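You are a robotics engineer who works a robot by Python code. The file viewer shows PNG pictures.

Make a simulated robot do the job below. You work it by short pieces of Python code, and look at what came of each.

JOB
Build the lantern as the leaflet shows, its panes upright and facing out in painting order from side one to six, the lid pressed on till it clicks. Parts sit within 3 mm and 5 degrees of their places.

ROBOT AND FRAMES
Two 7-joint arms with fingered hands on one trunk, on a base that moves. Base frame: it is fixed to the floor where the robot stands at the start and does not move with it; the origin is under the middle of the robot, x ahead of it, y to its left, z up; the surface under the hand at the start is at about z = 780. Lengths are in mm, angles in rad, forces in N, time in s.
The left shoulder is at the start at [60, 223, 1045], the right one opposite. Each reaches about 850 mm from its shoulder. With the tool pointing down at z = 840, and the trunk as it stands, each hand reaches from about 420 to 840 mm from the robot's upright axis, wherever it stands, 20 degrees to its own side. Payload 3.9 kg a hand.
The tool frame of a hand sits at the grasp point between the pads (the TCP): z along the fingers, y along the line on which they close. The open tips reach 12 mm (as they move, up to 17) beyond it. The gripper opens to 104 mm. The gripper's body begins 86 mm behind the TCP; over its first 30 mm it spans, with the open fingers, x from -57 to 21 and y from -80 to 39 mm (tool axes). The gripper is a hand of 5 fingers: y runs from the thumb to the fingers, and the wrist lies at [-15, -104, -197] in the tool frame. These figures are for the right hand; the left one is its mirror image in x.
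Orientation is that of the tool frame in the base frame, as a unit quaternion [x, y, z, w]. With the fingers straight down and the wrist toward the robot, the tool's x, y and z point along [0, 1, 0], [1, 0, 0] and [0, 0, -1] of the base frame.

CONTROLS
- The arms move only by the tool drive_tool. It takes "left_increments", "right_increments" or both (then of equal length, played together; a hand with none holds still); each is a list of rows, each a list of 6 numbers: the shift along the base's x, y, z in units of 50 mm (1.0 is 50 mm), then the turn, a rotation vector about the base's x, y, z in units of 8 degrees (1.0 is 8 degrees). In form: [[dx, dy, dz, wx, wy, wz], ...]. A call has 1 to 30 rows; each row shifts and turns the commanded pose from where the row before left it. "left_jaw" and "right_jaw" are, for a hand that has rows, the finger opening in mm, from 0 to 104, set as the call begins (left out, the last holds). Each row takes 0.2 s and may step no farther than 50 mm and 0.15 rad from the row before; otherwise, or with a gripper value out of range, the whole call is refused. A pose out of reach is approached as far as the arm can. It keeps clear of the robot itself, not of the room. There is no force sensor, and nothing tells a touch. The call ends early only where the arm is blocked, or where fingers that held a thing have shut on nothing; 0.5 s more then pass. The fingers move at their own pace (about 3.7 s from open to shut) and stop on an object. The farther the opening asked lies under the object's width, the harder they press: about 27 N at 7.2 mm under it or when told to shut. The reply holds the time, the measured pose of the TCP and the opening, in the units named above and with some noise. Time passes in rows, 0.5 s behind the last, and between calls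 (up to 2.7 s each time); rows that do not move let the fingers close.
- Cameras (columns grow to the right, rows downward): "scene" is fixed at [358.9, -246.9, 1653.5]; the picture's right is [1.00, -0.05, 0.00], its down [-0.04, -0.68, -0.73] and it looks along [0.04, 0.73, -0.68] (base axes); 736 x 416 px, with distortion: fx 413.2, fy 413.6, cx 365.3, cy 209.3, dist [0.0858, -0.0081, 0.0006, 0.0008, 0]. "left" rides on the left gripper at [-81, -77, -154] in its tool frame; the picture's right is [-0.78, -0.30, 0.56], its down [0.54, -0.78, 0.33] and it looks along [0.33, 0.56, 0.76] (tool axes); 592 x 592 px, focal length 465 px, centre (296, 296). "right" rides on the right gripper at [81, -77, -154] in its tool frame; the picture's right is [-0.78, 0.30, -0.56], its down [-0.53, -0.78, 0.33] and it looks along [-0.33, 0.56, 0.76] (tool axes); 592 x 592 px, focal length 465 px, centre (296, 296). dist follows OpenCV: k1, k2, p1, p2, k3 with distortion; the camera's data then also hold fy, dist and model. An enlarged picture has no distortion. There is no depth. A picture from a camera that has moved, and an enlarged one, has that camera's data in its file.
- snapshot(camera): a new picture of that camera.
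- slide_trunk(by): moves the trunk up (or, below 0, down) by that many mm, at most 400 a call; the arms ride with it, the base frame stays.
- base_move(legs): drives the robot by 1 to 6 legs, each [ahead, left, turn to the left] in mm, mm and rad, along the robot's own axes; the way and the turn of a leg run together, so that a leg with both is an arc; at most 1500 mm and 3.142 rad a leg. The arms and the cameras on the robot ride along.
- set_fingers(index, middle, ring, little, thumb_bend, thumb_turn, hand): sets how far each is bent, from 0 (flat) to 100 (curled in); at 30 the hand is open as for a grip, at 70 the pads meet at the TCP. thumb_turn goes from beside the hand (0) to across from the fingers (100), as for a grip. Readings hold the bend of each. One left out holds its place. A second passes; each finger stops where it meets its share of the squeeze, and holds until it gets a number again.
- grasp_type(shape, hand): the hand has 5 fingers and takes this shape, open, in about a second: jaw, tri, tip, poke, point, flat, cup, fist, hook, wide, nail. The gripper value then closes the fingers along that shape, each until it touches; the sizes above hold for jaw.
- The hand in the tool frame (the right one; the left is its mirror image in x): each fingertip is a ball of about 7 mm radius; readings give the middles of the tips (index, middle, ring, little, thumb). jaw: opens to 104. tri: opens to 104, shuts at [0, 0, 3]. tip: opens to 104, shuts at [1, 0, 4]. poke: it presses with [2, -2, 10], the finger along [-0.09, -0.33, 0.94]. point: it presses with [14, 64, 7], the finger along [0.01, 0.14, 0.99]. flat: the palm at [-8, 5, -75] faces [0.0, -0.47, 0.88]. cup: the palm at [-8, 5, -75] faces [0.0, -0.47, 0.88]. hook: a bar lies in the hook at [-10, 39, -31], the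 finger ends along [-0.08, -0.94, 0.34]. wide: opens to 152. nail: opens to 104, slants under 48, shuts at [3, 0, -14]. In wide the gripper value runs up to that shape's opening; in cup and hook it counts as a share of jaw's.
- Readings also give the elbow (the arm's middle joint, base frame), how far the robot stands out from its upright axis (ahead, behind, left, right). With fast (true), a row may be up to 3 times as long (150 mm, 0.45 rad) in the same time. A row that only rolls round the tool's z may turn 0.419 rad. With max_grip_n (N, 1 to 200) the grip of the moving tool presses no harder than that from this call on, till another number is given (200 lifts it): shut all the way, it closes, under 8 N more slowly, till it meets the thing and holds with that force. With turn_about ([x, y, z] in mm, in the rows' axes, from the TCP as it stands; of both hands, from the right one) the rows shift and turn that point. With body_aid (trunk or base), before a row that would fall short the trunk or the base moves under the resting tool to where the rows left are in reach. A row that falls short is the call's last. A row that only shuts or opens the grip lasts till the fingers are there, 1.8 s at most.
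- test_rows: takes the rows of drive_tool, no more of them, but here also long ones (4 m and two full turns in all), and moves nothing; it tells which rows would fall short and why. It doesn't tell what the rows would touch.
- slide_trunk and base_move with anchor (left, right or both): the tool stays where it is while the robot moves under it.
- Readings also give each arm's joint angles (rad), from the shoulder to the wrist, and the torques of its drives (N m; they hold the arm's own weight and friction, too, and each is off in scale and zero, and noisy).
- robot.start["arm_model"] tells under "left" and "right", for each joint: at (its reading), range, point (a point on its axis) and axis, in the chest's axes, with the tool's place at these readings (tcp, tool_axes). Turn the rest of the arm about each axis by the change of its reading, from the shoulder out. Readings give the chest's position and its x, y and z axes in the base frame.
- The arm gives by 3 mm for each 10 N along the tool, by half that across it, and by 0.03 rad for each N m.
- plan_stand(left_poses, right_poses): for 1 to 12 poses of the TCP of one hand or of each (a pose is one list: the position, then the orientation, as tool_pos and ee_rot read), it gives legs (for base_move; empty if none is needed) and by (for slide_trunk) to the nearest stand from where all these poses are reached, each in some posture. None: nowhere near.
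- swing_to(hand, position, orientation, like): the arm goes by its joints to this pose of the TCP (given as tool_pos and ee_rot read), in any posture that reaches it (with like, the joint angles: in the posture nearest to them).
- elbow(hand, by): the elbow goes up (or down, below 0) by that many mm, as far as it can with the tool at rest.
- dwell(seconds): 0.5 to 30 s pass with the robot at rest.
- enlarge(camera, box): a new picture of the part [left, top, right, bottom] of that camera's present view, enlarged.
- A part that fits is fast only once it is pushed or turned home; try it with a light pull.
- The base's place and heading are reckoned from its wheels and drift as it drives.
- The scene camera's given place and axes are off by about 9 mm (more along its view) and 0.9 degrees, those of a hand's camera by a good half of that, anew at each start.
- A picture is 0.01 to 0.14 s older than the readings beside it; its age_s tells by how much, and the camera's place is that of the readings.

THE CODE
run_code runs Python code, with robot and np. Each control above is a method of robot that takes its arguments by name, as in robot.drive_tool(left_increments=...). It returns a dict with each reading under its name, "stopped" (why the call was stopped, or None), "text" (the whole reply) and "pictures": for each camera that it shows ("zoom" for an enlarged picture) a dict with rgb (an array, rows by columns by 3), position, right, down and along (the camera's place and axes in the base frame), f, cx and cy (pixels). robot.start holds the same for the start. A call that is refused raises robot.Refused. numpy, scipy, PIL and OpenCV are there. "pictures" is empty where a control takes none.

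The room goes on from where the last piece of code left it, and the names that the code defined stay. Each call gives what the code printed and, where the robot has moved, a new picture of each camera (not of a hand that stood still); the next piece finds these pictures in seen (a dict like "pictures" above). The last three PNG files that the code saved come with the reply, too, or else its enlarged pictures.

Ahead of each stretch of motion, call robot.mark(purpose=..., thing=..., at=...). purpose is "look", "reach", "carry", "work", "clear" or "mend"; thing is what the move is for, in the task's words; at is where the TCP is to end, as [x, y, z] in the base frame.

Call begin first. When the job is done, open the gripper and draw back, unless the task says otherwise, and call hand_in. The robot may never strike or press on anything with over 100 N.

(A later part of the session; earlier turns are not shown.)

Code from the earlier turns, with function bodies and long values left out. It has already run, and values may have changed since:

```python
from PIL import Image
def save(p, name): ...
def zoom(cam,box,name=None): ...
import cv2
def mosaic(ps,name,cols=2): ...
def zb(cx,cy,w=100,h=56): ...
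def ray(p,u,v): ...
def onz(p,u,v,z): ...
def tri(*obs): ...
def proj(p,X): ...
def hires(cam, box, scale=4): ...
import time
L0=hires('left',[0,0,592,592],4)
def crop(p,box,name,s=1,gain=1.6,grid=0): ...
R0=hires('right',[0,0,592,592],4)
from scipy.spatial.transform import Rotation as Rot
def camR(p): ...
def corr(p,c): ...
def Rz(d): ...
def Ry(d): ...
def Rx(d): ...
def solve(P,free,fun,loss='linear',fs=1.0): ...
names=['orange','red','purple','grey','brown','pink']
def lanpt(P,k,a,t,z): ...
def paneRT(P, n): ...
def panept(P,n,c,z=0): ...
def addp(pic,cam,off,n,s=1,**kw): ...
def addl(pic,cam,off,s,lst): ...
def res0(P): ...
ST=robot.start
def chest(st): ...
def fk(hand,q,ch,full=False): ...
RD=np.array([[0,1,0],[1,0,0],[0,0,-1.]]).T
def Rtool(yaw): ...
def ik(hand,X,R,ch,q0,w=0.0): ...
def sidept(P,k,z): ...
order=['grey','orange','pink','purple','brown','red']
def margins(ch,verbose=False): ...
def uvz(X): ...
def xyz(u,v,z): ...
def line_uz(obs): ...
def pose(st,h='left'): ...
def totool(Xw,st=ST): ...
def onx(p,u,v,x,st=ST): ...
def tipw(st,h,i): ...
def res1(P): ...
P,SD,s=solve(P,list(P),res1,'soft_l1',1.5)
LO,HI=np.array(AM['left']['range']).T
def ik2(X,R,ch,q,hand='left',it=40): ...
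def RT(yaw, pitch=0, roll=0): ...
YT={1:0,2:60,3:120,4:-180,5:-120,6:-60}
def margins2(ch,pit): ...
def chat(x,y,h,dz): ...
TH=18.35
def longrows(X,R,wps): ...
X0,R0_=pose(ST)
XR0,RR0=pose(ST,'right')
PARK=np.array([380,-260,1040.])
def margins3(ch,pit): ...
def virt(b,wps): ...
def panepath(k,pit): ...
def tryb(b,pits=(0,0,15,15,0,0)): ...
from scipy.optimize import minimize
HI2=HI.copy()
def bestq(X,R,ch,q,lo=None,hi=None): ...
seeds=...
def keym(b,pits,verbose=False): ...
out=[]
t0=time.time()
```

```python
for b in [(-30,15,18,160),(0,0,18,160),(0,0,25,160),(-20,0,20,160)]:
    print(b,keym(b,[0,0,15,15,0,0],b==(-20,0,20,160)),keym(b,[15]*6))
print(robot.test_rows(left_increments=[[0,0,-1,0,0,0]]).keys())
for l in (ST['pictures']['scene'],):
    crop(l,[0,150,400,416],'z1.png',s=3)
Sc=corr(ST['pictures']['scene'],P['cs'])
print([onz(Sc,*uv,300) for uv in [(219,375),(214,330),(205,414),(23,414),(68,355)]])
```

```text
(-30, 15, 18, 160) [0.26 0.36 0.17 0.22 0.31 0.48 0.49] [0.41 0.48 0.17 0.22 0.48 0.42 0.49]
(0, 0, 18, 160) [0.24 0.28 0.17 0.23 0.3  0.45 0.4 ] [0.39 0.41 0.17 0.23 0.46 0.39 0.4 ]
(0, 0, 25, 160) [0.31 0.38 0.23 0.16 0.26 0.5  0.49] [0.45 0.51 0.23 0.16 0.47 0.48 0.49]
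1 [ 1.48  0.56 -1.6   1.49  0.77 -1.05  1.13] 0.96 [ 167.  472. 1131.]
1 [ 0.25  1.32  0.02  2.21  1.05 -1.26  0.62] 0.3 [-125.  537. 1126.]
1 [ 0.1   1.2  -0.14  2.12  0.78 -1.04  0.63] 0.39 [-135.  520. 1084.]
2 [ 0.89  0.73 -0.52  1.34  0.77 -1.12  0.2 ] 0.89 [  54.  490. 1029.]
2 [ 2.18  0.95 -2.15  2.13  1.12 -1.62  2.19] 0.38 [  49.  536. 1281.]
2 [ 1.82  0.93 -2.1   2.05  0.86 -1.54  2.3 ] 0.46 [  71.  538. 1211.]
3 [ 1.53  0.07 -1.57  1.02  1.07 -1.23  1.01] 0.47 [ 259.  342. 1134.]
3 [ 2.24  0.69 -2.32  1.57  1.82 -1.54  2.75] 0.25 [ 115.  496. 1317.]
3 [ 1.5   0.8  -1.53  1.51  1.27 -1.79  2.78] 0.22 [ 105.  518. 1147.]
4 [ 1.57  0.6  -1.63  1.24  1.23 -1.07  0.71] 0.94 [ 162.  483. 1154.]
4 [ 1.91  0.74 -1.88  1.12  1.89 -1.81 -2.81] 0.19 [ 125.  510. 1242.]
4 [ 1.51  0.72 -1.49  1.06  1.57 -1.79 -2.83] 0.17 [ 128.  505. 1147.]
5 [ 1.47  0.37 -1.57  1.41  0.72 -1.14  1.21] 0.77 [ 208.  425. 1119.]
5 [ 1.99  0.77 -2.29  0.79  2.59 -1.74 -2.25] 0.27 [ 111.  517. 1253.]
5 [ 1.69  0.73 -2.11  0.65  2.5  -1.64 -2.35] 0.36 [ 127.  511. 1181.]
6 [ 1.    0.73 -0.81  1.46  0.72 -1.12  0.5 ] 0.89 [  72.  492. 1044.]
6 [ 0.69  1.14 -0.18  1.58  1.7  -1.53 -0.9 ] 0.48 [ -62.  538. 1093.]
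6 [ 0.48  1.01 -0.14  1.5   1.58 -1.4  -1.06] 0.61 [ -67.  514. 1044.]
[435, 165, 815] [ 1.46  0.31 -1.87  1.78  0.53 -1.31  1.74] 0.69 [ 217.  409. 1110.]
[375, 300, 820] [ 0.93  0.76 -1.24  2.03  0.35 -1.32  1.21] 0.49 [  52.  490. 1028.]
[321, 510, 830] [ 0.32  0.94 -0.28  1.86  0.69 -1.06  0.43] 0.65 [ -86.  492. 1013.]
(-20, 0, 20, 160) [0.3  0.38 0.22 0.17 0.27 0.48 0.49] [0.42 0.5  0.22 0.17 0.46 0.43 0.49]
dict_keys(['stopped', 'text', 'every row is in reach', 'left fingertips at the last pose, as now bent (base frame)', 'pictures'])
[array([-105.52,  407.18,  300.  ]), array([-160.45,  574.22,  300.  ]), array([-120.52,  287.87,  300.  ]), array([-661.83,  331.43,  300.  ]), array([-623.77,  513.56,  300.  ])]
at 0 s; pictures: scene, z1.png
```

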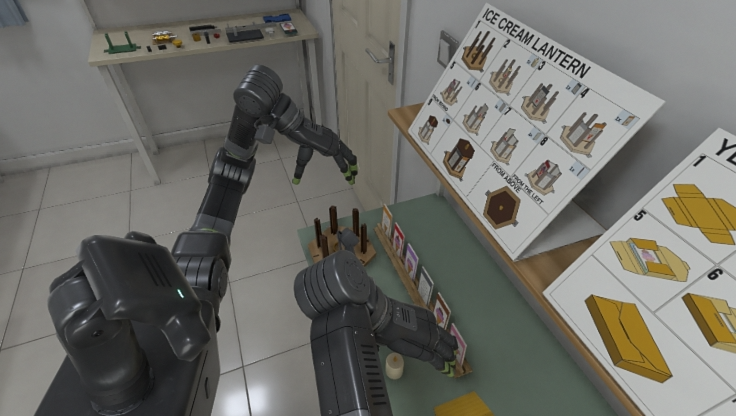

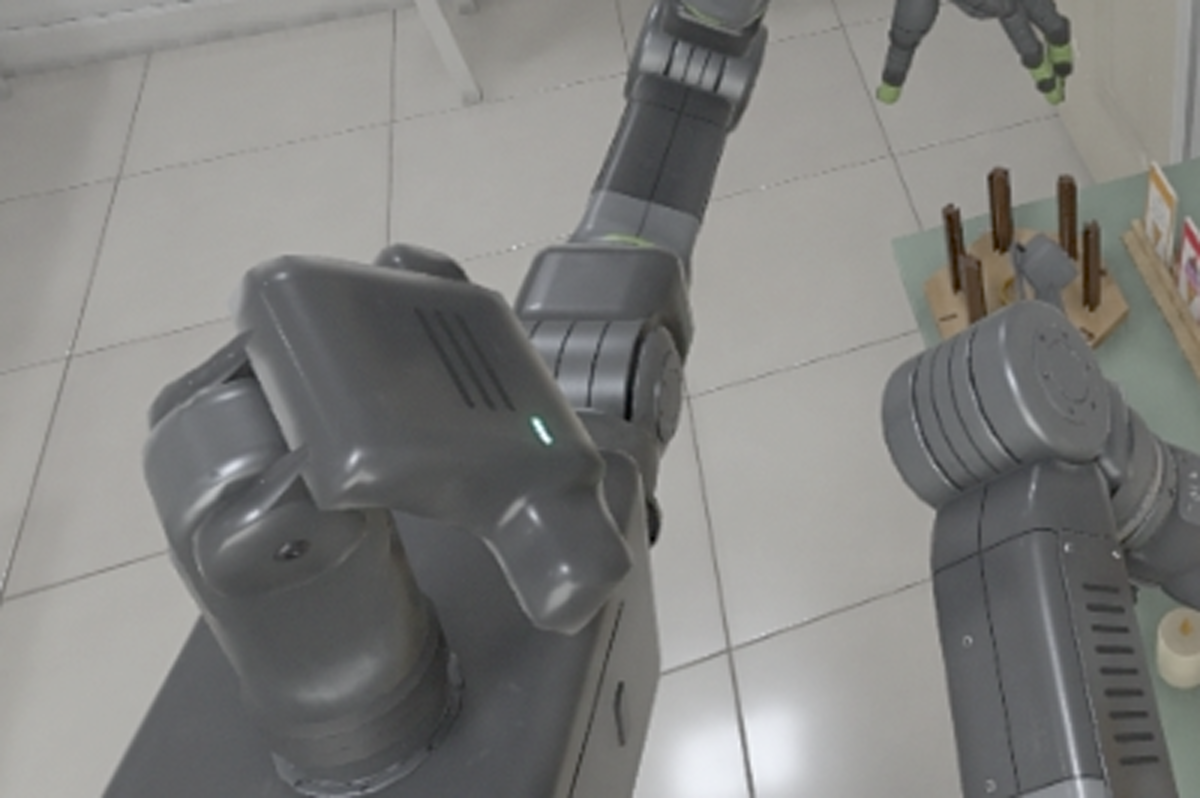

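```python
from scipy.spatial.transform import Slerp
from scipy.ndimage import gaussian_filter1d
CUR=dict(ST)
def upd(r):
    global CUR
    CUR={**CUR,**r};return r
def brief(r,h='left'):
    X,R=pose(r,h)
    e=Rot.from_matrix(Rz(-TH)@R@RD.T).as_euler('ZXY',degrees=True)
    print('t',r['time'],'stopped',r['stopped'],'pos',X,'uvz',uvz(X),'yaw,roll,pitch',e,'gap',r[h+'_finger_gap'])
    print(' q',r[h+'_joint angles'],'tau',r[h+'_joint torques'],'elbow',r[h+'_elbow'],'chest',r['chest position'])
    print(' bend',r[h+'_bend'],'tips',r[h+'_fingertips'])
def plan(X,R,wps,v=40,w=7.5,blend=12,n=None,ease=True):
    Xs=[np.array(X,float)]+[np.array(a,float) for a,_ in wps];Rs=[R]+[b for _,b in wps]
    d=[max(np.linalg.norm(Xs[i+1]-Xs[i])/v,np.degrees(Rot.from_matrix(Rs[i+1]@Rs[i].T).magnitude())/w,1e-4) for i in range(len(wps))]
    s=np.r_[0,np.cumsum(d)];L=s[-1]
    g=np.linspace(0,L,1001);PX=np.stack([np.interp(g,s,[x[i] for x in Xs]) for i in range(3)],1)
    if blend and len(wps)>1:
        sg=min(blend/v/L*1000,200);pad=np.r_[2*PX[0]-PX[:0:-1],PX,2*PX[-1]-PX[-2::-1]]
        PX=gaussian_filter1d(pad,sg,axis=0)[1000:2001]
    if n is None: n=max(1,int(np.ceil(L+(1.2 if ease and L>1 else 0))))
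    wt=np.ones(n)
    if ease and n>=3:
        wt[0]=0.5;wt[-1]=0.4
        if n>=6: wt[-2]=0.9
    u=np.clip(np.cumsum(wt)/wt.sum()*L,0,L)
    sl=Slerp(s,Rot.from_matrix(np.array(Rs)))
    return [(np.array([np.interp(t,g,PX[:,i]) for i in range(3)]),sl(t).as_matrix()) for t in u]
def go(wps,h='left',jaw=None,test=False,start=None,extra={},**kw):
    X,R=start or pose(CUR,h)
    ps=plan(X,R,wps,**kw);rows=longrows(X,R,ps)
    t=robot.test_rows(**{h+'_increments':rows})['text'].split('\n')[0]
    if test or not t.startswith('every'):
        print('TEST',len(rows),t);return ps if test else None
    a={h+'_increments':rows,**extra}
    if jaw is not None: a[h+'_jaw']=float(jaw)
    r=upd(robot.drive_tool(**a));brief(r,h);return r
def mark(p,t,X): robot.mark(purpose=p,thing=t,at=[round(float(x),1) for x in X])
PARK=np.array([360,-330,1000.])
mark('clear','the way to the candle and panes',PARK)
r=go([(PARK,Rz(-15)@RR0)],'right',v=45)
if r and not r['stopped']:
    mark('reach','candle',[435,165,900])
    r=upd(robot.base_move(legs=[[0,0,0.33]]));print(r['text'])
```

```text
t 2.8 stopped None pos [ 358.5 -330.8 1000.7] uvz [ 236.13 -426.84 1000.7 ] yaw,roll,pitch [-33.3    0.09  -0.07] gap 103.6
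 q [2.21, 1.484, -1.361, 2.409, -1.644, 1.733, -2.016] tau [5.21, -3.99, 3.43, -3.25, -0.9, -0.28, 0.09] elbow [100.3, -547.4, 1071.0] chest [20.1, 0.5, 1051.5]
 bend [30.0, 30.0, 30.0, 30.0, 30.0, 97.0] tips [[5.7, 57.8, 2.8], [-10.8, 58.9, 3.9], [-28.4, 59.3, -0.4], [-42.4, 56.8, -19.2], [0.2, -58.8, 1.7]]
time: 4.3
left_tool_pos: [135.1, 509.0, 1104.8]
left_ee_rot: [0.581, 0.814, -0.002, 0.001]
left_finger_gap: 103.9
left_shape: jaw
left_bend: [30.0, 30.0, 30.0, 30.0, 30.0, 97.0]
left_fingertips: [[-6.2, 57.4, 3.3], [11.2, 58.9, 3.6], [28.2, 60.1, 0.2], [43.0, 57.1, -18.7], [-0.6, -58.9, 2.5]]
left_joint angles: [0.106, 1.513, 1.185, 2.025, 1.749, -2.011, 0.447]
left_joint torques: [3.79, 12.21, 2.85, -2.14, -0.34, 0.61, 0.04]
left_elbow: [-117.2, 543.1, 1043.2]
right_tool_pos: [447.4, -195.3, 1000.0]
right_ee_rot: [0.681, 0.732, 0.002, 0.001]
right_finger_gap: 103.6
right_shape: jaw
right_bend: [30.0, 30.0, 30.0, 30.0, 30.0, 97.0]
right_fingertips: [[5.7, 57.8, 2.8], [-10.8, 58.9, 3.9], [-28.4, 59.3, -0.4], [-42.4, 56.8, -19.2], [0.2, -58.8, 1.7]]
right_joint angles: [2.21, 1.482, -1.363, 2.409, -1.644, 1.735, -2.014]
right_joint torques: [4.81, -3.38, 3.43, -2.99, -0.83, -0.54, 0.01]
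right_elbow: [276.5, -485.2, 1072.8]
trunk travel left (down, up): [-170.0, 221.0]
robot x, y, heading: [-1.1, -1.4, 0.332]
stands out: [432.0, 426.0, 615.0, 615.0]
chest position: [18.0, 6.3, 1051.6]
chest axes: [[0.9308, 0.3217, -0.1734], [-0.3267, 0.9451, -0.0002], [0.1638, 0.0569, 0.9848]]
at 4 s; pictures: scene, right, left
```

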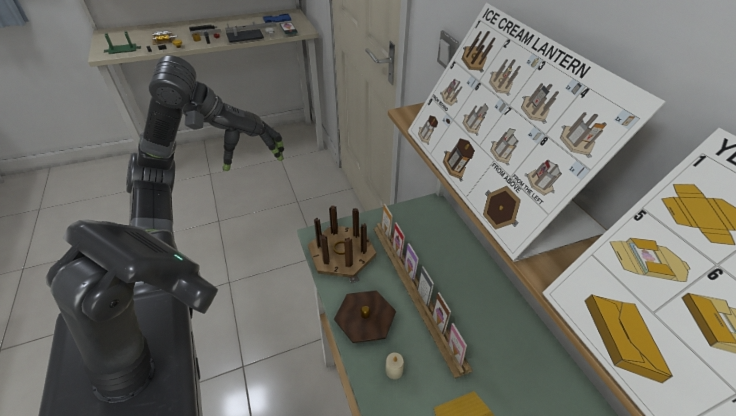

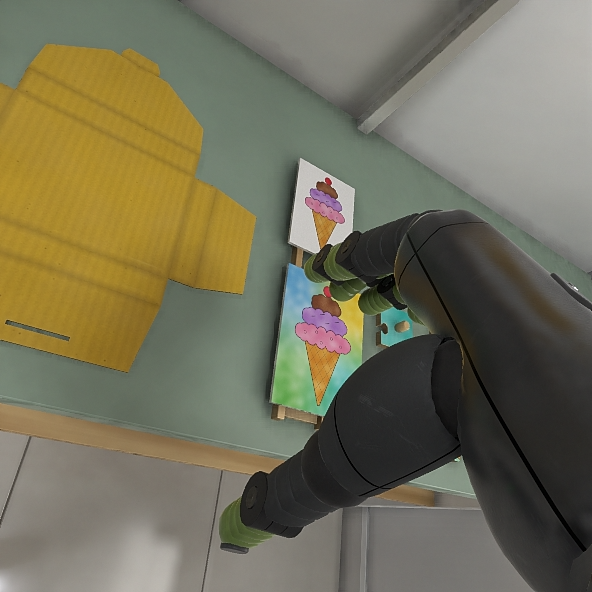

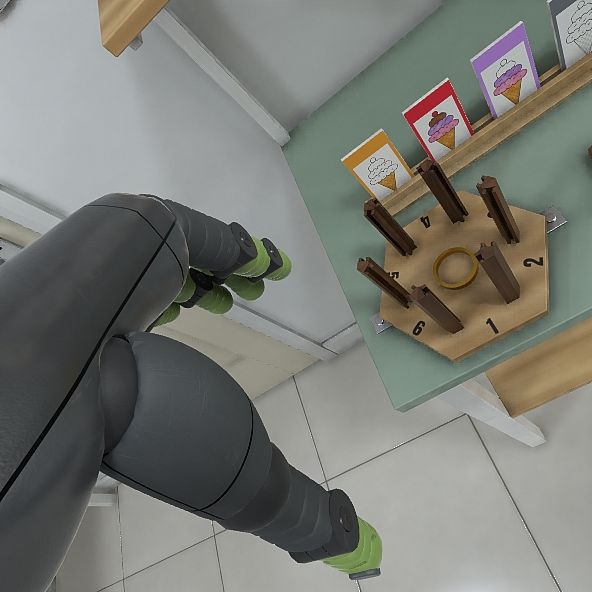

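```python
L1=hires('left',[296,0,592,444],4);ST1=dict(CUR)
SL=zoom('scene',[288,200,404,284]);SLID=zoom('scene',[320,285,430,385])
from scipy.spatial import ConvexHull
from scipy.ndimage import map_coordinates
P.update(s=28.,Hl=99.,Ro=23.5,Ri=19.8,Hr=6.,Hb=12.)
def prism(poly,z0,z1): return np.array([[*p,z] for z in (z0,z1) for p in poly],float)
def prism_edges(V):
    n=len(V)//2
    return [(V[i],V[i+n]) for i in range(n)]+[(V[i],V[(i+1)%n]) for i in range(n)]+[(V[n+i],V[n+(i+1)%n]) for i in range(n)]
RZ6=[Rz(60*k) for k in range(6)];T30=np.tan(np.pi/6)
def lantern_geo(P):
    parts=[];E=[]
    for sg in (1,-1):
        for a1,a2 in (('ai1','ai2'),('ao1','ao2')):
            V=prism([(P[a1],sg*P['g']),(P[a2],sg*P['g']),(P[a2],sg*P['s']),(P[a1],sg*P['s'])],0,P['Hl']);parts.append(V)
            e=prism_edges(V);E+=[e[0],e[1],e[4],e[5],e[7],e[8]]
    def mir(p): return tuple((RZ6[1]@[p[0],-p[1],0])[:2])
    a,b=(P['ai1'],P['s']),(P['ao2'],P['s'])
    V=prism([a,b,(P['ao2'],P['ao2']*T30),mir(b),mir(a)],0,P['H']);parts.append(V)
    e=prism_edges(V);E+=[e[2],e[6],e[7],e[10],e[11],e[12],e[13]]
    E=np.array(E);E=np.concatenate([E@R.T for R in RZ6]);parts=[V@R.T for R in RZ6 for V in parts]
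    an=np.linspace(0,2*np.pi,49)
    for r in (P['Ro'],P['Ri']):
        c=np.stack([r*np.cos(an),r*np.sin(an),0*an+P['Hr']],1);E=np.concatenate([E,np.stack([c[:-1],c[1:]],1)])
    return parts,E
def pane_geo(P):
    V=prism([(P['T']/2,-P['W']/2),(P['T']/2,P['W']/2),(-P['T']/2,P['W']/2),(-P['T']/2,-P['W']/2)],-P['Hp'],0)
    return [V],np.array(prism_edges(V))
P['Hp']=97.
def hidden(o,X,parts,eps=0.12):
    h=np.zeros(len(X),bool);D=o-X
    for V in parts:
        eq=ConvexHull(V).equations
        num=X@eq[:,:3].T+eq[:,3]+eps;den=D@eq[:,:3].T
        with np.errstate(divide='ignore',invalid='ignore'): t=-num/den
        t0=np.max(np.where(den<0,t,-np.inf),1);t1=np.min(np.where(den>0,t,np.inf),1)
        h|=(np.maximum(t0,0)<np.minimum(t1,1))
    return h
def samples(E,step=2.0):
    I=[];F=[]
    for i,(A,B) in enumerate(E):
        n=max(1,int(np.linalg.norm(B-A)/step));I+=[i]*n;F+=list((np.arange(n)+.5)/n)
    return np.array(I),np.array(F)
def spts(E,I,F): return E[I,0]*(1-F[:,None])+E[I,1]*F[:,None]
def feat(pic):
    if 'ft' not in pic: pic['ft']=cv2.GaussianBlur(np.log(pic['rgb'].astype(np.float32)+12),(0,0),0.8)
    return pic['ft']
def search(pic,cam,X,Dv,rng,thr=0.02):
    ft=feat(pic);uv=proj(cam,X);d=proj(cam,X+Dv*0.01)-uv;d/=np.linalg.norm(d,axis=1)[:,None]+1e-12
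    n=np.stack([-d[:,1],d[:,0]],1);ts=np.arange(-rng-1,rng+1.01,0.5)
    prof=0
    for a in (-2,-1,0,1,2):
        q=uv[:,None]+n[:,None]*ts[None,:,None]+a*d[:,None]
        prof=prof+np.stack([map_coordinates(ft[...,c],[q[...,1],q[...,0]],order=1) for c in range(3)],-1)/5
    g=np.linalg.norm(prof[:,2:]-prof[:,:-2],axis=-1);ts=ts[1:-1]
    pk=np.zeros_like(g);pk[:,1:-1]=(g[:,1:-1]>=g[:,2:])&(g[:,1:-1]>=g[:,:-2])
    sc=pk*np.sqrt(g)*(g>thr)*np.exp(-0.5*(ts/(0.8*rng))**2);j=np.clip(sc.argmax(1),1,len(ts)-2);i=np.arange(len(j))
    a,b,c=g[i,j-1],g[i,j],g[i,j+1];off=ts[j]+0.5*np.clip(0.5*(a-c)/(a-2*b+c-1e-9),-1,1)
    H_,W_=ft.shape[:2]
    ok=(sc[i,j]>0)&(uv[:,0]>rng)&(uv[:,1]>rng)&(uv[:,0]<W_-rng)&(uv[:,1]<H_-rng)&(prof.sum(-1).min(1)>3*np.log(12.5))
    if 'mask' in pic:
        ok&=~pic['mask'][np.clip(uv[:,1].astype(int),0,H_-1),np.clip(uv[:,0].astype(int),0,W_-1)]
    return uv+n*off[:,None],n,ok
def fitobj(pic,cam,geo,P,R,t,occ=[],free=[],rngs=(14,8,4,3,2),prior=(20,20,20,5,5,5),sel=None,step=2.0,thr=0.02):
    Q=dict(P);Q['d']=np.zeros(6)
    def RTq(Q): return Rot.from_rotvec(np.radians(Q['d'][3:])).as_matrix()@R,t+Q['d'][:3]
    for rng in rngs:
        parts,E=geo(Q);I,F=samples(E,step);R2,t2=RTq(Q);Xl=spts(E,I,F);X=Xl@R2.T+t2
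        v=~hidden(cam['position'],X,[V@R2.T+t2 for V in parts]+list(occ))
        if sel is not None: v&=sel(Xl)
        I,F,X,Xl=I[v],F[v],X[v],Xl[v]
        m,n,ok=search(pic,cam,X,(E[I,1]-E[I,0])@R2.T,rng,thr);I,F,m,n,Xl=I[ok],F[ok],m[ok],n[ok],Xl[ok]
        fr=free if rng<=8 else []
        def f(Q):
            R2,t2=RTq(Q);Y=spts(geo(Q)[1],I,F) if fr else Xl
            return np.r_[((proj(cam,Y@R2.T+t2)-m)*n).sum(1),Q['d']/prior,[(Q[k]-P[k])/5 for k in fr]]
        Q,SDq,s=solve(Q,['d']+fr,f,'cauchy',max(0.6,rng/5))
    r=f(Q)[:len(m)];R2,t2=RTq(Q);inl=np.abs(r)<1.3
    return dict(R=R2,t=t2,Q=Q,sd=SDq,I=I[inl],F=F[inl],m=m[inl],n=n[inl],rms=r[inl].std(),N=(int(inl.sum()),int(v.sum())),vis=proj(cam,X),pic=pic,cam=cam)
def show(fits,name,box=None,s=1,gain=1.8,mx=1300):
    pic=fits[0]['pic'];allv=np.concatenate([f['vis'] for f in fits])
    if box is None: box=[*np.maximum(allv.min(0)-40,0),*np.minimum(allv.max(0)+40,pic['rgb'].shape[1::-1])]
    box=[int(b) for b in box];s=min(s,mx/max(box[2]-box[0],box[3]-box[1]))
    im=np.ascontiguousarray(crop(pic,box,None,s,gain))
    for f in fits:
        for pts,col in ((f['vis'],(255,0,0)),(f['m'],(0,255,255))):
            for p in pts: cv2.circle(im,tuple(np.round((p-box[:2]+.5)*s-.5).astype(int).tolist()),1,col,-1)
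    Image.fromarray(im).save(name)
def eul(R): return Rot.from_matrix(R).as_euler('ZYX',degrees=True)
fr=['ao2','ao1','ai2','ai1','g','s','H','Hl','Ro','Ri','Hr'];fr.remove('ao2')
FL0=fitobj(L0,corr(L0,P['cl']),lantern_geo,P,Rz(P['lan'][3]),P['lan'][:3],free=fr,rngs=(6,4,3,2))
Pq={**P,**{k:FL0['Q'][k] for k in fr}}
FL1=fitobj(L1,corr(L1,P['cl']),lantern_geo,Pq,Rz(P['lan'][3]),P['lan'][:3],free=fr,rngs=(30,20,14,10,6,4,3,2))
FS=fitobj(SL,corr(SL,P['cs']),lantern_geo,Pq,Rz(P['lan'][3]),P['lan'][:3],free=fr,rngs=(3,2,2))
for F_ in (FL0,FL1,FS): print(F_['t'],eul(F_['R']),F_['N'],round(F_['rms'],2),{k:round(float(F_['Q'][k]),2) for k in fr})
show([FL0],'z1.png',s=1.5);show([FL1],'z2.png',s=1.5);show([FS],'z3.png',s=3)
```

```text
[321.01 509.41 795.54] [-161.67   -0.03    0.02] (1723, 1898) 0.17 {'ao1': 58.11, 'ai2': 53.25, 'ai1': 50.17, 'g': 22.84, 's': 27.3, 'H': 101.42, 'Hl': 100.27, 'Ro': 22.85, 'Ri': 19.43, 'Hr': 6.94}
[320.05 508.18 797.08] [-161.69    0.      0.22] (2227, 2305) 0.15 {'ao1': 58.11, 'ai2': 53.25, 'ai1': 50.17, 'g': 22.84, 's': 27.29, 'H': 101.36, 'Hl': 100.16, 'Ro': 22.85, 'Ri': 19.45, 'Hr': 6.9}
[321.09 508.18 796.42] [-161.65    0.09   -0.04] (1735, 1866) 0.32 {'ao1': 58.1, 'ai2': 53.36, 'ai1': 50.28, 'g': 22.87, 's': 27.32, 'H': 101.42, 'Hl': 99.98, 'Ro': 22.8, 'Ri': 19.44, 'Hr': 6.73}
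at 4 s; pictures: z1.png, z2.png, z3.png
```

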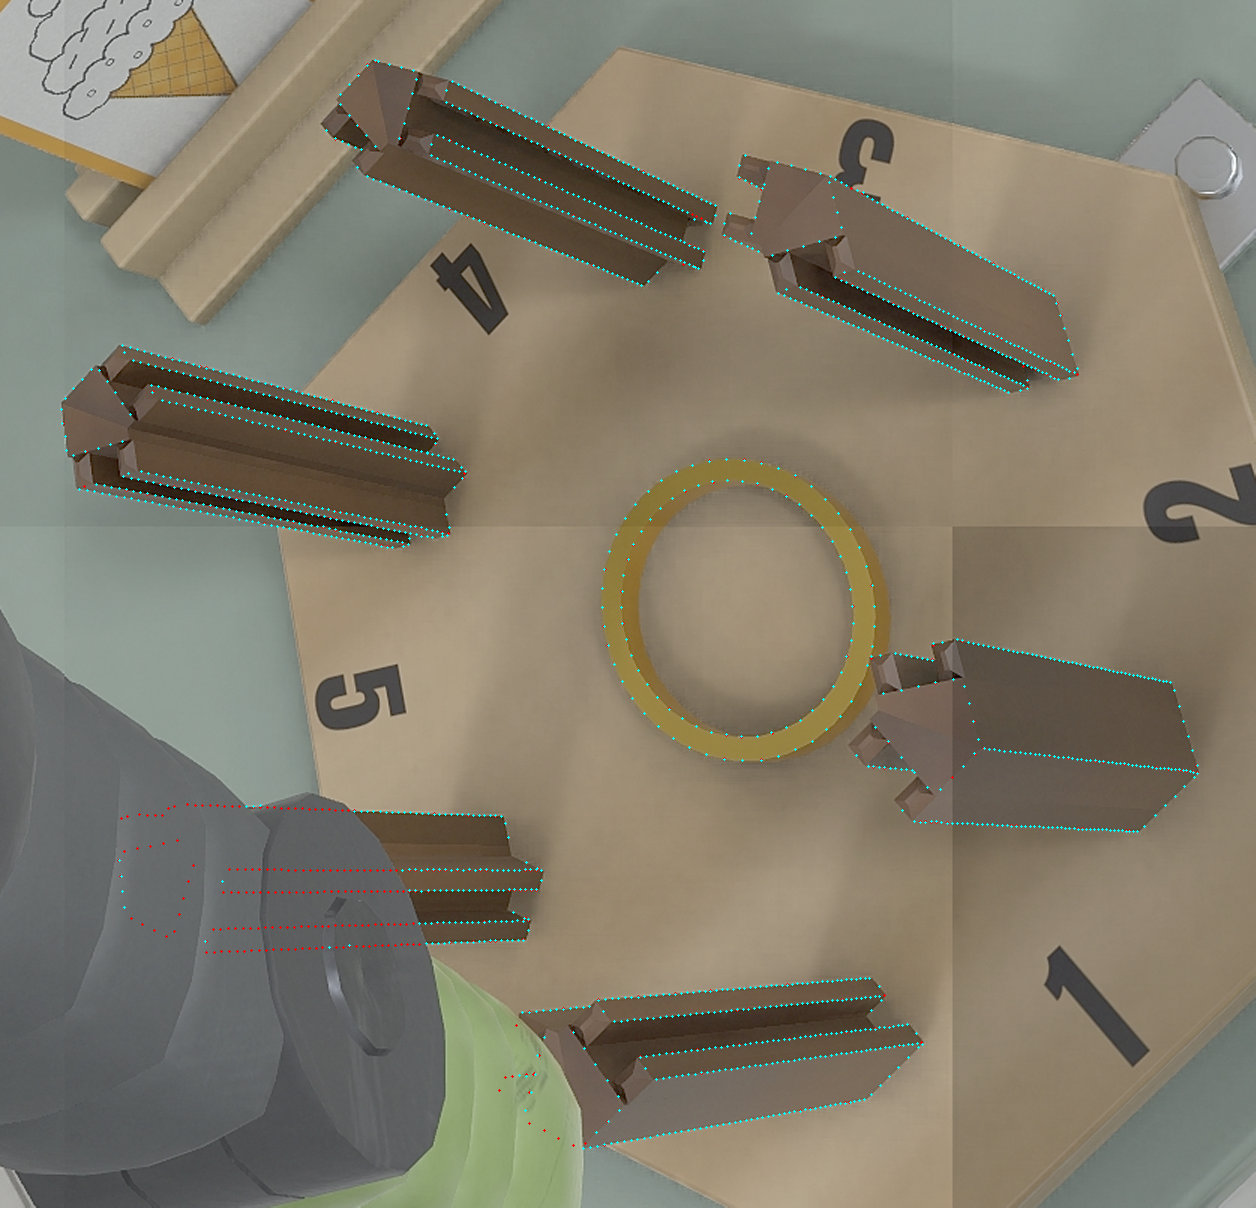

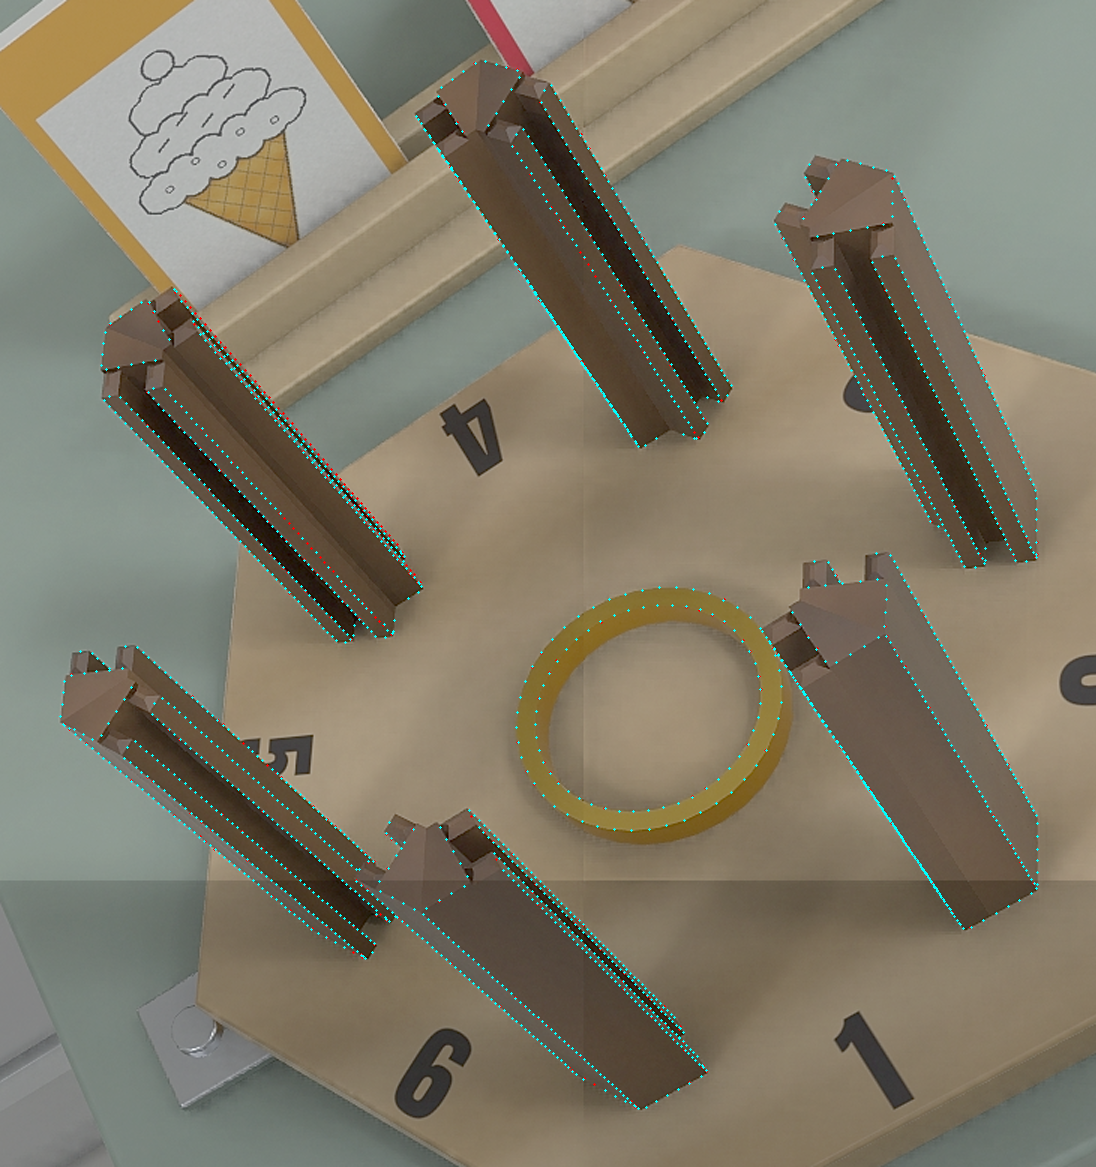

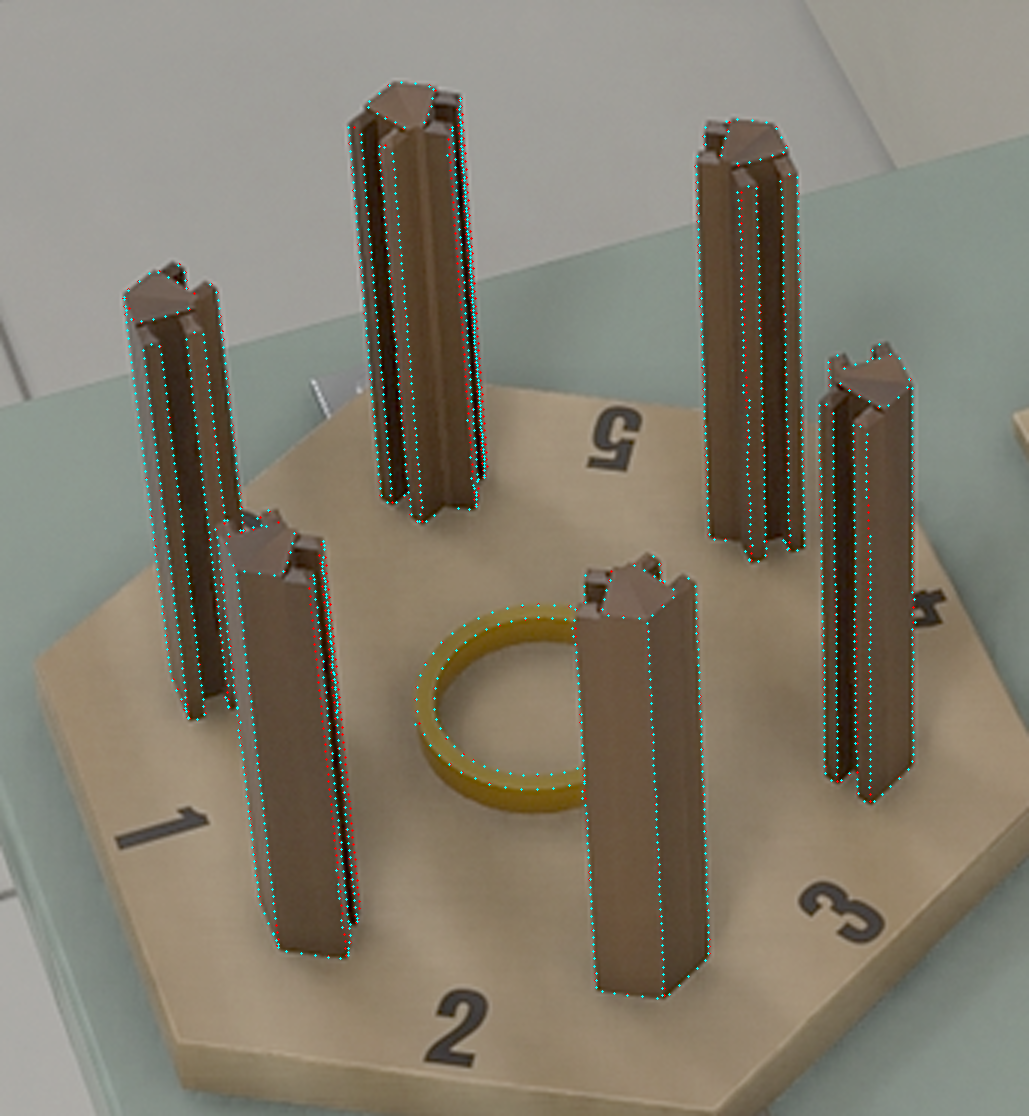

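```python
P.update({k:float(FL1['Q'][k]) for k in fr});P['lan']=np.array([320.5,508.6,796.3,198.33])
L0c=corr(L0,P['cl']);L1c=corr(L1,P['cl'])
FP={}
for n in names:
    R,t=paneRT(P,n)
    F_=fitobj(L0,L0c,pane_geo,P,R,t,free=['T'],rngs=(4,3,2),sel=lambda X:X[:,2]>-55,step=1,prior=(5,5,.2,3,3,3));FP[n]=F_
    print(n,uvz(F_['t']),eul(F_['R']),F_['N'],round(F_['rms'],2),F_['Q']['T'])
for n in names[:3]:
    R,t=paneRT(P,n)
    F_=fitobj(L1,L1c,pane_geo,P,R,t+FL1['t']-FL0['t'],free=['T'],rngs=(6,4,3,2),sel=lambda X:X[:,2]>-55,step=1,prior=(5,5,5,3,3,3))
    print(n,uvz(F_['t']),eul(F_['R']),F_['N'],round(F_['rms'],2),F_['Q']['T'])
show(list(FP.values()),'z1.png')
crop(SLID,[100,0,636,416],'z2.png',s=2.5,gain=1.8)
```

```text
orange [607.15 392.76 885.15] [-162.25   -4.41    0.66] (277, 279) 0.23 4.151033824137407
red [607.18 314.05 885.1 ] [-161.35   -0.18   -0.37] (277, 278) 0.32 3.8219404500827605
purple [604.1  235.54 889.1 ] [-161.69   -2.76   -0.  ] (273, 278) 0.25 3.9049213149616784
grey [606.57 156.67 885.89] [-160.87   -5.81   -0.94] (275, 279) 0.23 4.128191983391094
brown [607.13  77.47 885.15] [-161.59   -2.9    -0.09] (273, 277) 0.15 3.9917039359168536
pink [597.62  -1.41 885.13] [-161.8     2.81    0.17] (230, 277) 0.28 3.910211246881729
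orange [607.3  392.02 885.73] [-161.57   -1.37    0.1 ] (271, 278) 0.14 3.969765621837812
red [606.75 312.99 886.48] [-162.03   -0.79    0.48] (275, 278) 0.24 3.8935987252638835
purple [603.55 234.97 889.74] [-161.4    -3.48   -0.05] (279, 279) 0.14 4.067296897339434
at 4 s; pictures: z1.png, z2.png
```

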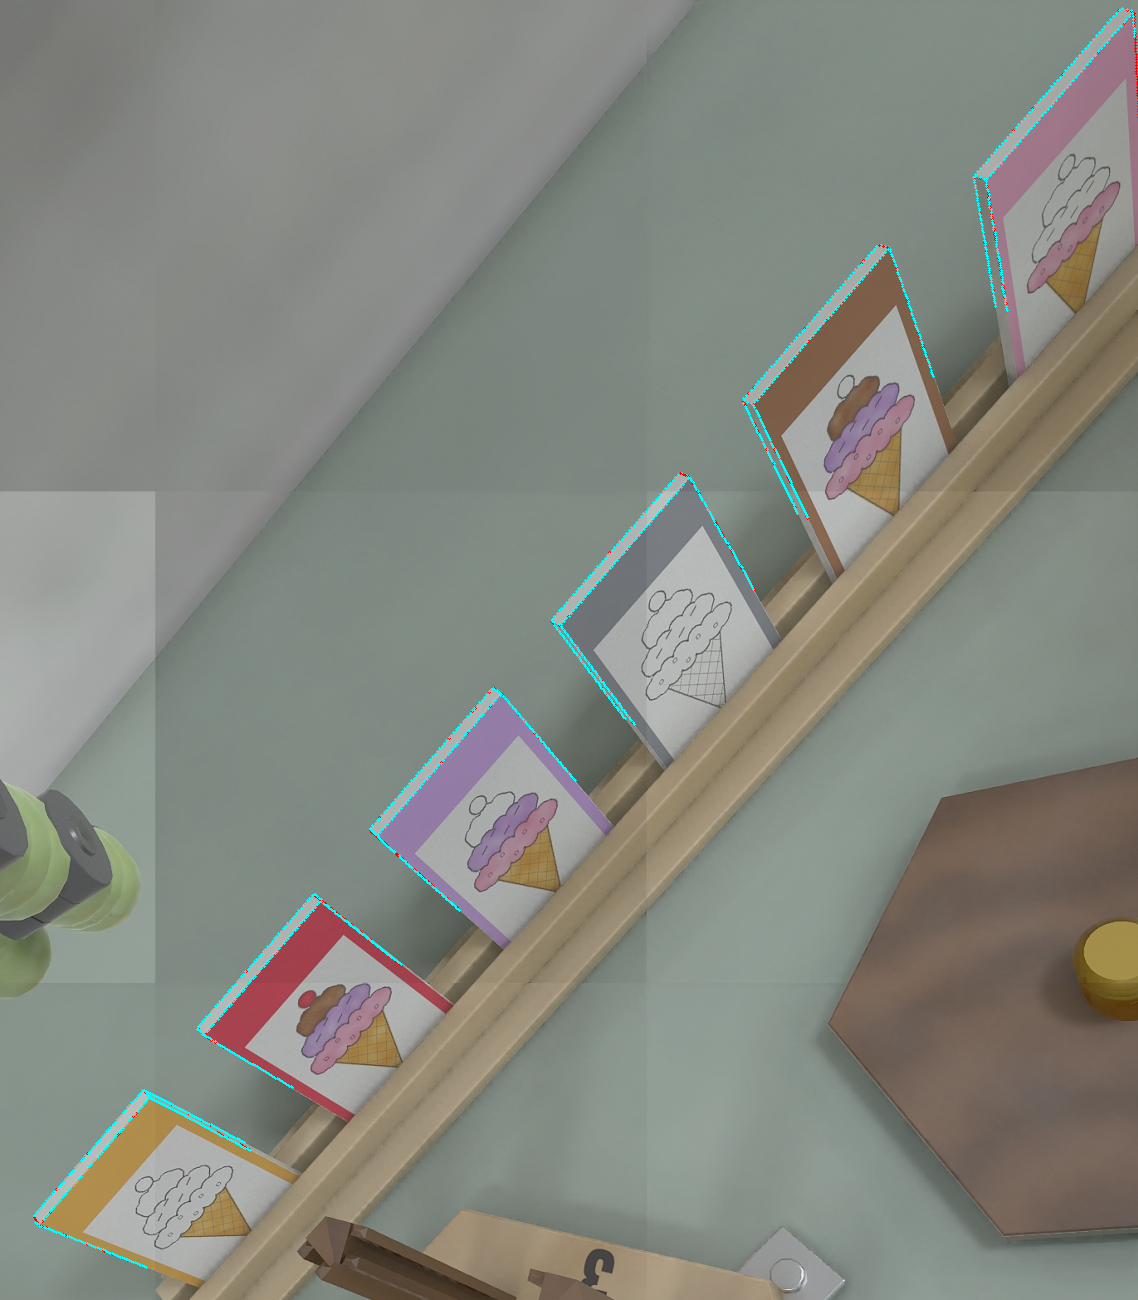

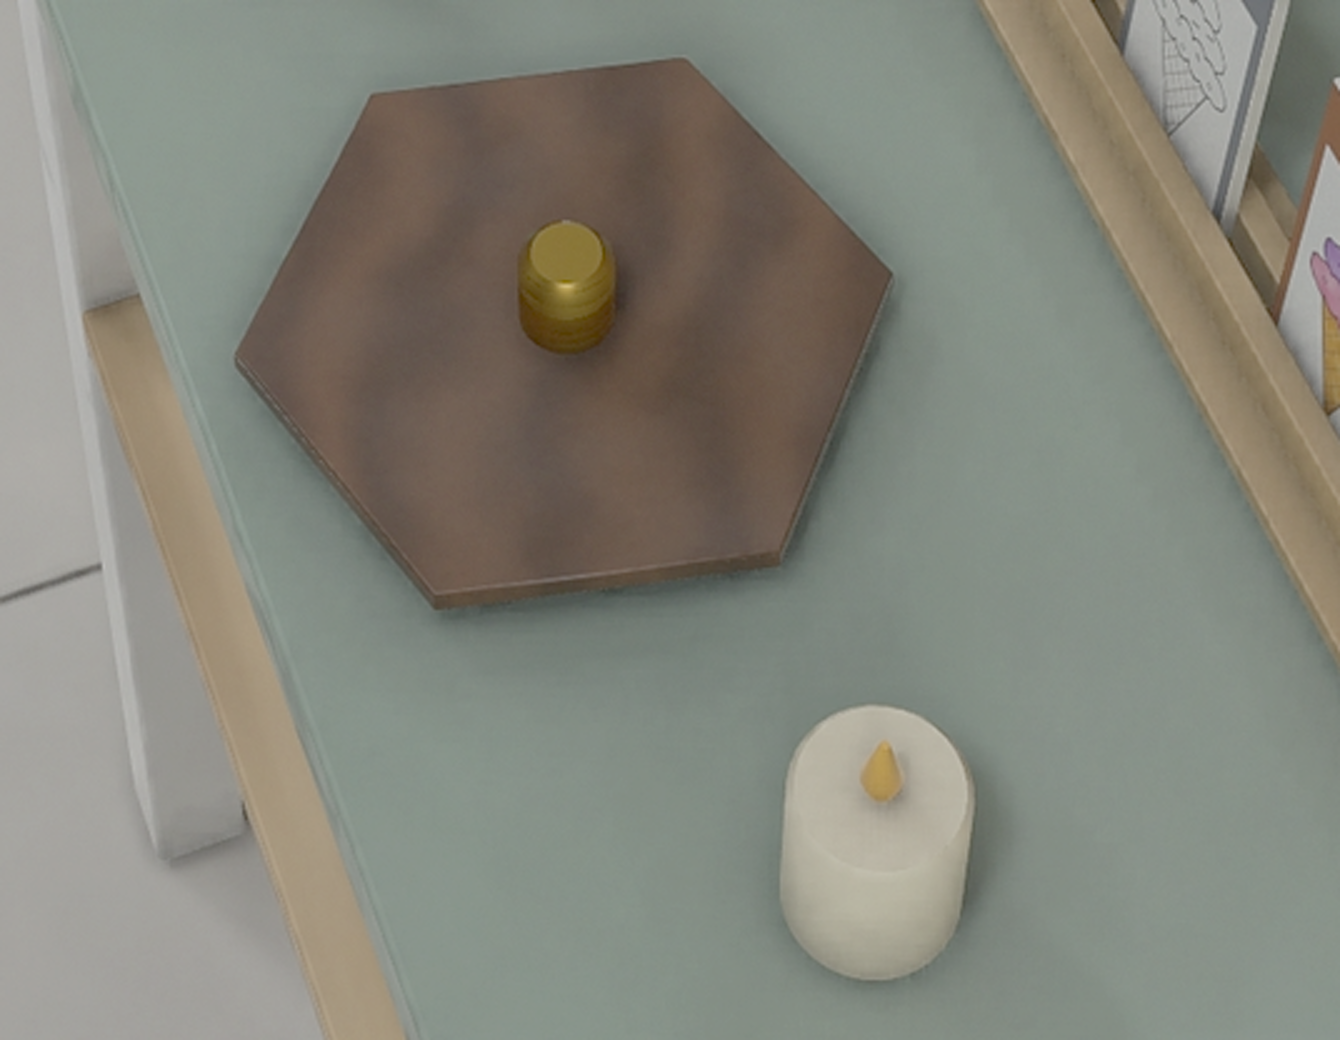

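```python
P['T']=3.97
SLIDc=corr(SLID,P['cs']);cv_=lambda u,v:(100+u/2.5,v/2.5)
print('tip',tri((corr(R0,P['cr']),56,1446),(SLIDc,*cv_(884,746))),'top',tri((corr(R0,P['cr']),44,1466),(SLIDc,*cv_(878,787))))
print([onz(SLIDc,*cv_(*uv),826) for uv in [(785,800),(975,800),(878,705),(878,868)]],onz(SLIDc,*cv_(872,980),781))
mark('reach','candle',[435,165,900])
r=upd(robot.slide_trunk(by=160));brief(r);print(r['chest axes'])
r=upd(robot.grasp_type(shape='tri',hand='left'));brief(r)
ch=chest(CUR);qa=np.array(CUR['left_joint angles'])
qb,m=bestq(np.array([436,166,895]),RT(0),ch,np.array([1.4,0.4,-1.7,1.85,0.8,-1.3,1.5]));print(qb,m)
for f in np.linspace(0,1,9):
    x,R,pts,_=fk('left',qa+(qb-qa)*f,ch,True);print(uvz(x).round(),uvz(pts[5]).round(),uvz(pts[3]).round())
```

```text
tip (array([435.71, 165.38, 843.1 ]), [0.3, 0.3]) top (array([435.57, 165.79, 825.34]), [0.5, 0.5])
[array([416.15, 163.37, 826.  ]), array([454.24, 161.7 , 826.  ]), array([436.71, 182.83, 826.  ]), array([433.46, 148.45, 826.  ])] [434.14 146.21 781.  ]
t 7.1 stopped None pos [ 135.   510.1 1264.2] uvz [ 288.73  441.66 1264.2 ] yaw,roll,pitch [ 0.71 -0.2   0.28] gap 103.9
 q [-0.291, 1.562, 1.257, 1.977, 1.693, -1.855, 0.417] tau [4.99, 10.88, 4.18, -1.58, -0.43, 0.71, 0.07] elbow [-155.0, 527.7, 1229.4] chest [-24.7, -9.0, 1214.8]
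 bend [30.0, 30.0, 30.0, 30.0, 30.0, 97.0] tips [[-6.2, 57.4, 3.3], [11.2, 58.9, 3.6], [28.2, 60.1, 0.2], [43.0, 57.1, -18.7], [-0.6, -58.9, 2.5]]
[[0.9452, 0.3262, -0.0144], [-0.3262, 0.9453, -0.0003], [0.0135, 0.005, 0.9999]]
t 8.0 stopped None pos [ 134.6  508.8 1265.3] uvz [ 287.94  440.55 1265.3 ] yaw,roll,pitch [ 0.71 -0.13  0.19] gap 101.8
 q [-0.291, 1.564, 1.258, 1.977, 1.693, -1.855, 0.419] tau [5.69, 11.62, 3.93, -1.97, -0.32, 0.57, -0.02] elbow [-156.2, 529.4, 1229.0] chest [-24.8, -9.0, 1214.6]
 bend [31.0, 30.0, 92.0, 92.0, 30.0, 97.0] tips [[-9.6, 57.2, 3.8], [8.9, 59.2, 4.4], [25.6, -6.9, -49.6], [35.9, -8.9, -55.5], [-0.6, -58.9, 2.5]]
[ 1.45  0.37 -1.81  1.83  0.71 -1.33  1.65] 0.6815547857998356
[ 288.  437. 1266.] [ 184.  451. 1463.] [  17.  548. 1230.]
[ 317.  457. 1195.] [ 220.  488. 1395.] [  16.  547. 1179.]
[ 355.  440. 1119.] [ 268.  493. 1318.] [  35.  536. 1129.]
[ 399.  385. 1051.] [ 324.  456. 1249.] [  74.  517. 1089.]
[ 437.  298. 1001.] [ 375.  380. 1199.] [ 125.  489. 1065.]
[461. 198. 967.] [ 406.  278. 1169.] [ 183.  454. 1062.]
[466. 106. 943.] [ 409.  172. 1149.] [ 239.  413. 1080.]
[462.  42. 919.] [ 388.   85. 1126.] [ 285.  370. 1117.]
[466.  20. 895.] [ 362.   35. 1092.] [ 318.  325. 1170.]
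at 8 s; pictures: scene, right, left
```

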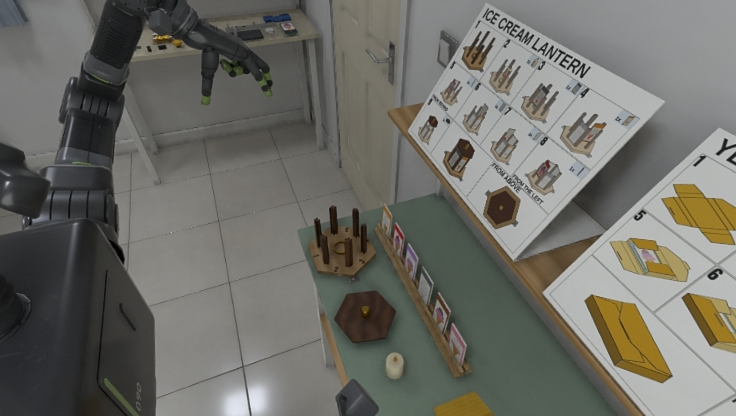

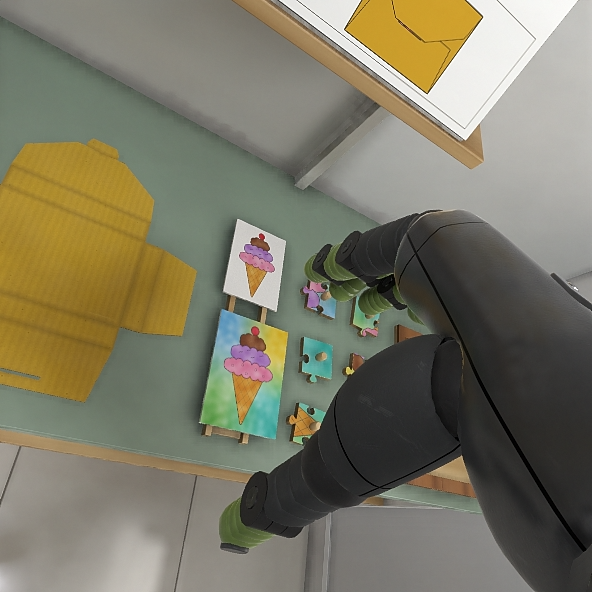

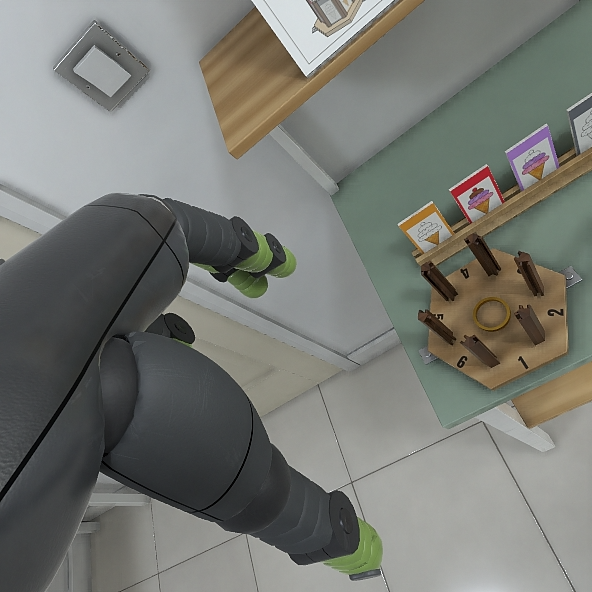

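```python
ST2=dict(CUR)
L2=hires('left',[395,200,592,397],6)
FL2=fitobj(L2,corr(L2,P['cl']),lantern_geo,P,Rz(P['lan'][3]),P['lan'][:3],rngs=(30,20,14,10,6,4,3,2))
print(FL2['t'],eul(FL2['R']),FL2['N'],FL2['rms'])
H2=zoom('scene',[180,30,290,110]);crop(H2,[0,0,736,416],'z1.png',s=2,gain=2.2)
ch0=chest(CUR)
print(keym((0,0,0,0),[0,0,15,15,0,0],True),keym((0,0,0,0),[15]*6))
for rl in (-15,15):
    for k in (3,4,5):
        print(rl,k,[round(bestq(sidept(P,k,z),RT(YT[k],15,rl),ch0,np.array(seeds[k]))[1],2) for z in (995,885)])
print(keym((40,13,0,0),[0,0,15,15,0,0]))
for i in range(3):
    r=robot.snapshot(camera='left');print(r.keys(),r['pictures']['left']['position'])
```

```text
[321.27 509.32 798.23] [-161.68    0.02    0.06] (2247, 2324) 0.16138358661766852
1 [ 1.3   0.54 -1.57  1.36  0.8  -0.99  1.05] 0.94 [ 155.  447. 1134.]
1 [ 0.17  1.22 -0.04  2.12  1.02 -1.3   0.53] 0.4 [-125.  516. 1108.]
1 [ 0.01  1.13 -0.16  2.02  0.79 -1.05  0.54] 0.49 [-138.  497. 1072.]
2 [ 0.79  0.69 -0.51  1.18  0.78 -1.07  0.11] 0.93 [  58.  465. 1042.]
2 [ 1.97  0.96 -2.14  2.04  1.1  -1.58  2.13] 0.43 [  36.  519. 1282.]
2 [ 1.61  0.93 -2.06  1.95  0.85 -1.5   2.23] 0.51 [  56.  519. 1211.]
3 [ 1.36  0.04 -1.57  0.87  1.1  -1.17  0.91] 0.44 [ 244.  311. 1142.]
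3 [ 1.99  0.69 -2.26  1.45  1.78 -1.56  2.69] 0.31 [ 107.  479. 1307.]
3 [ 1.37  0.77 -1.6   1.38  1.3  -1.72  2.71] 0.29 [ 101.  494. 1163.]
4 [ 1.37  0.56 -1.58  1.08  1.25 -1.05  0.6 ] 0.96 [ 156.  452. 1153.]
4 [ 1.62  0.7  -1.67  0.95  1.73 -1.9  -2.89] 0.11 [ 126.  483. 1222.]
4 [ 1.36  0.65 -1.52  0.85  1.57 -1.77 -2.95] 0.06 [ 133.  471. 1156.]
5 [ 1.31  0.36 -1.58  1.29  0.76 -1.06  1.14] 0.76 [ 194.  402. 1129.]
5 [ 1.72  0.65 -2.36  0.48  2.7  -1.84 -2.38] 0.16 [ 133.  477. 1238.]
5 [ 1.3   0.5  -0.62  0.11  1.12 -1.92 -2.51] -9 [ 162.  445. 1148.]
6 [ 0.86  0.68 -0.77  1.31  0.73 -1.07  0.41] 0.94 [  71.  466. 1052.]
6 [ 0.63  1.13 -0.29  1.47  1.7  -1.51 -0.96] 0.49 [ -62.  522. 1107.]
6 [ 0.42  1.   -0.23  1.37  1.59 -1.39 -1.12] 0.62 [ -64.  500. 1057.]
[435, 165, 815] [ 1.25  0.35 -1.81  1.7   0.52 -1.26  1.65] 0.75 [ 189.  397. 1107.]
[375, 300, 820] [ 0.63  0.72 -1.04  1.93  0.34 -1.28  1.05] 0.58 [  23.  456. 1011.]
[321, 510, 830] [ 0.2   0.85 -0.23  1.75  0.69 -1.07  0.31] 0.77 [ -84.  462. 1004.]
[ 0.4   0.43  0.29  0.06 -9.    0.49  0.58] [0.45 0.53 0.29 0.06 0.45 0.46 0.58]
-15 3 [np.float64(0.11), np.float64(0.16)]
-15 4 [np.float64(0.25), np.float64(0.25)]
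-15 5 [np.float64(0.24), np.float64(0.35)]
15 3 [np.float64(0.3), np.float64(0.42)]
15 4 [np.float64(-0.05), np.float64(-0.17)]
15 5 [np.float64(0.57), np.float64(0.6)]
[0.27 0.31 0.19 0.2  0.3  0.47 0.44]
dict_keys(['stopped', 'text', 'taken', 'pictures']) [  89.9  407.9 1420.4]
dict_keys(['stopped', 'text', 'taken', 'pictures']) [  89.9  407.9 1420.4]
dict_keys(['stopped', 'text', 'taken', 'pictures']) [  89.9  407.9 1420.4]
at 8 s; pictures: z1.png
```

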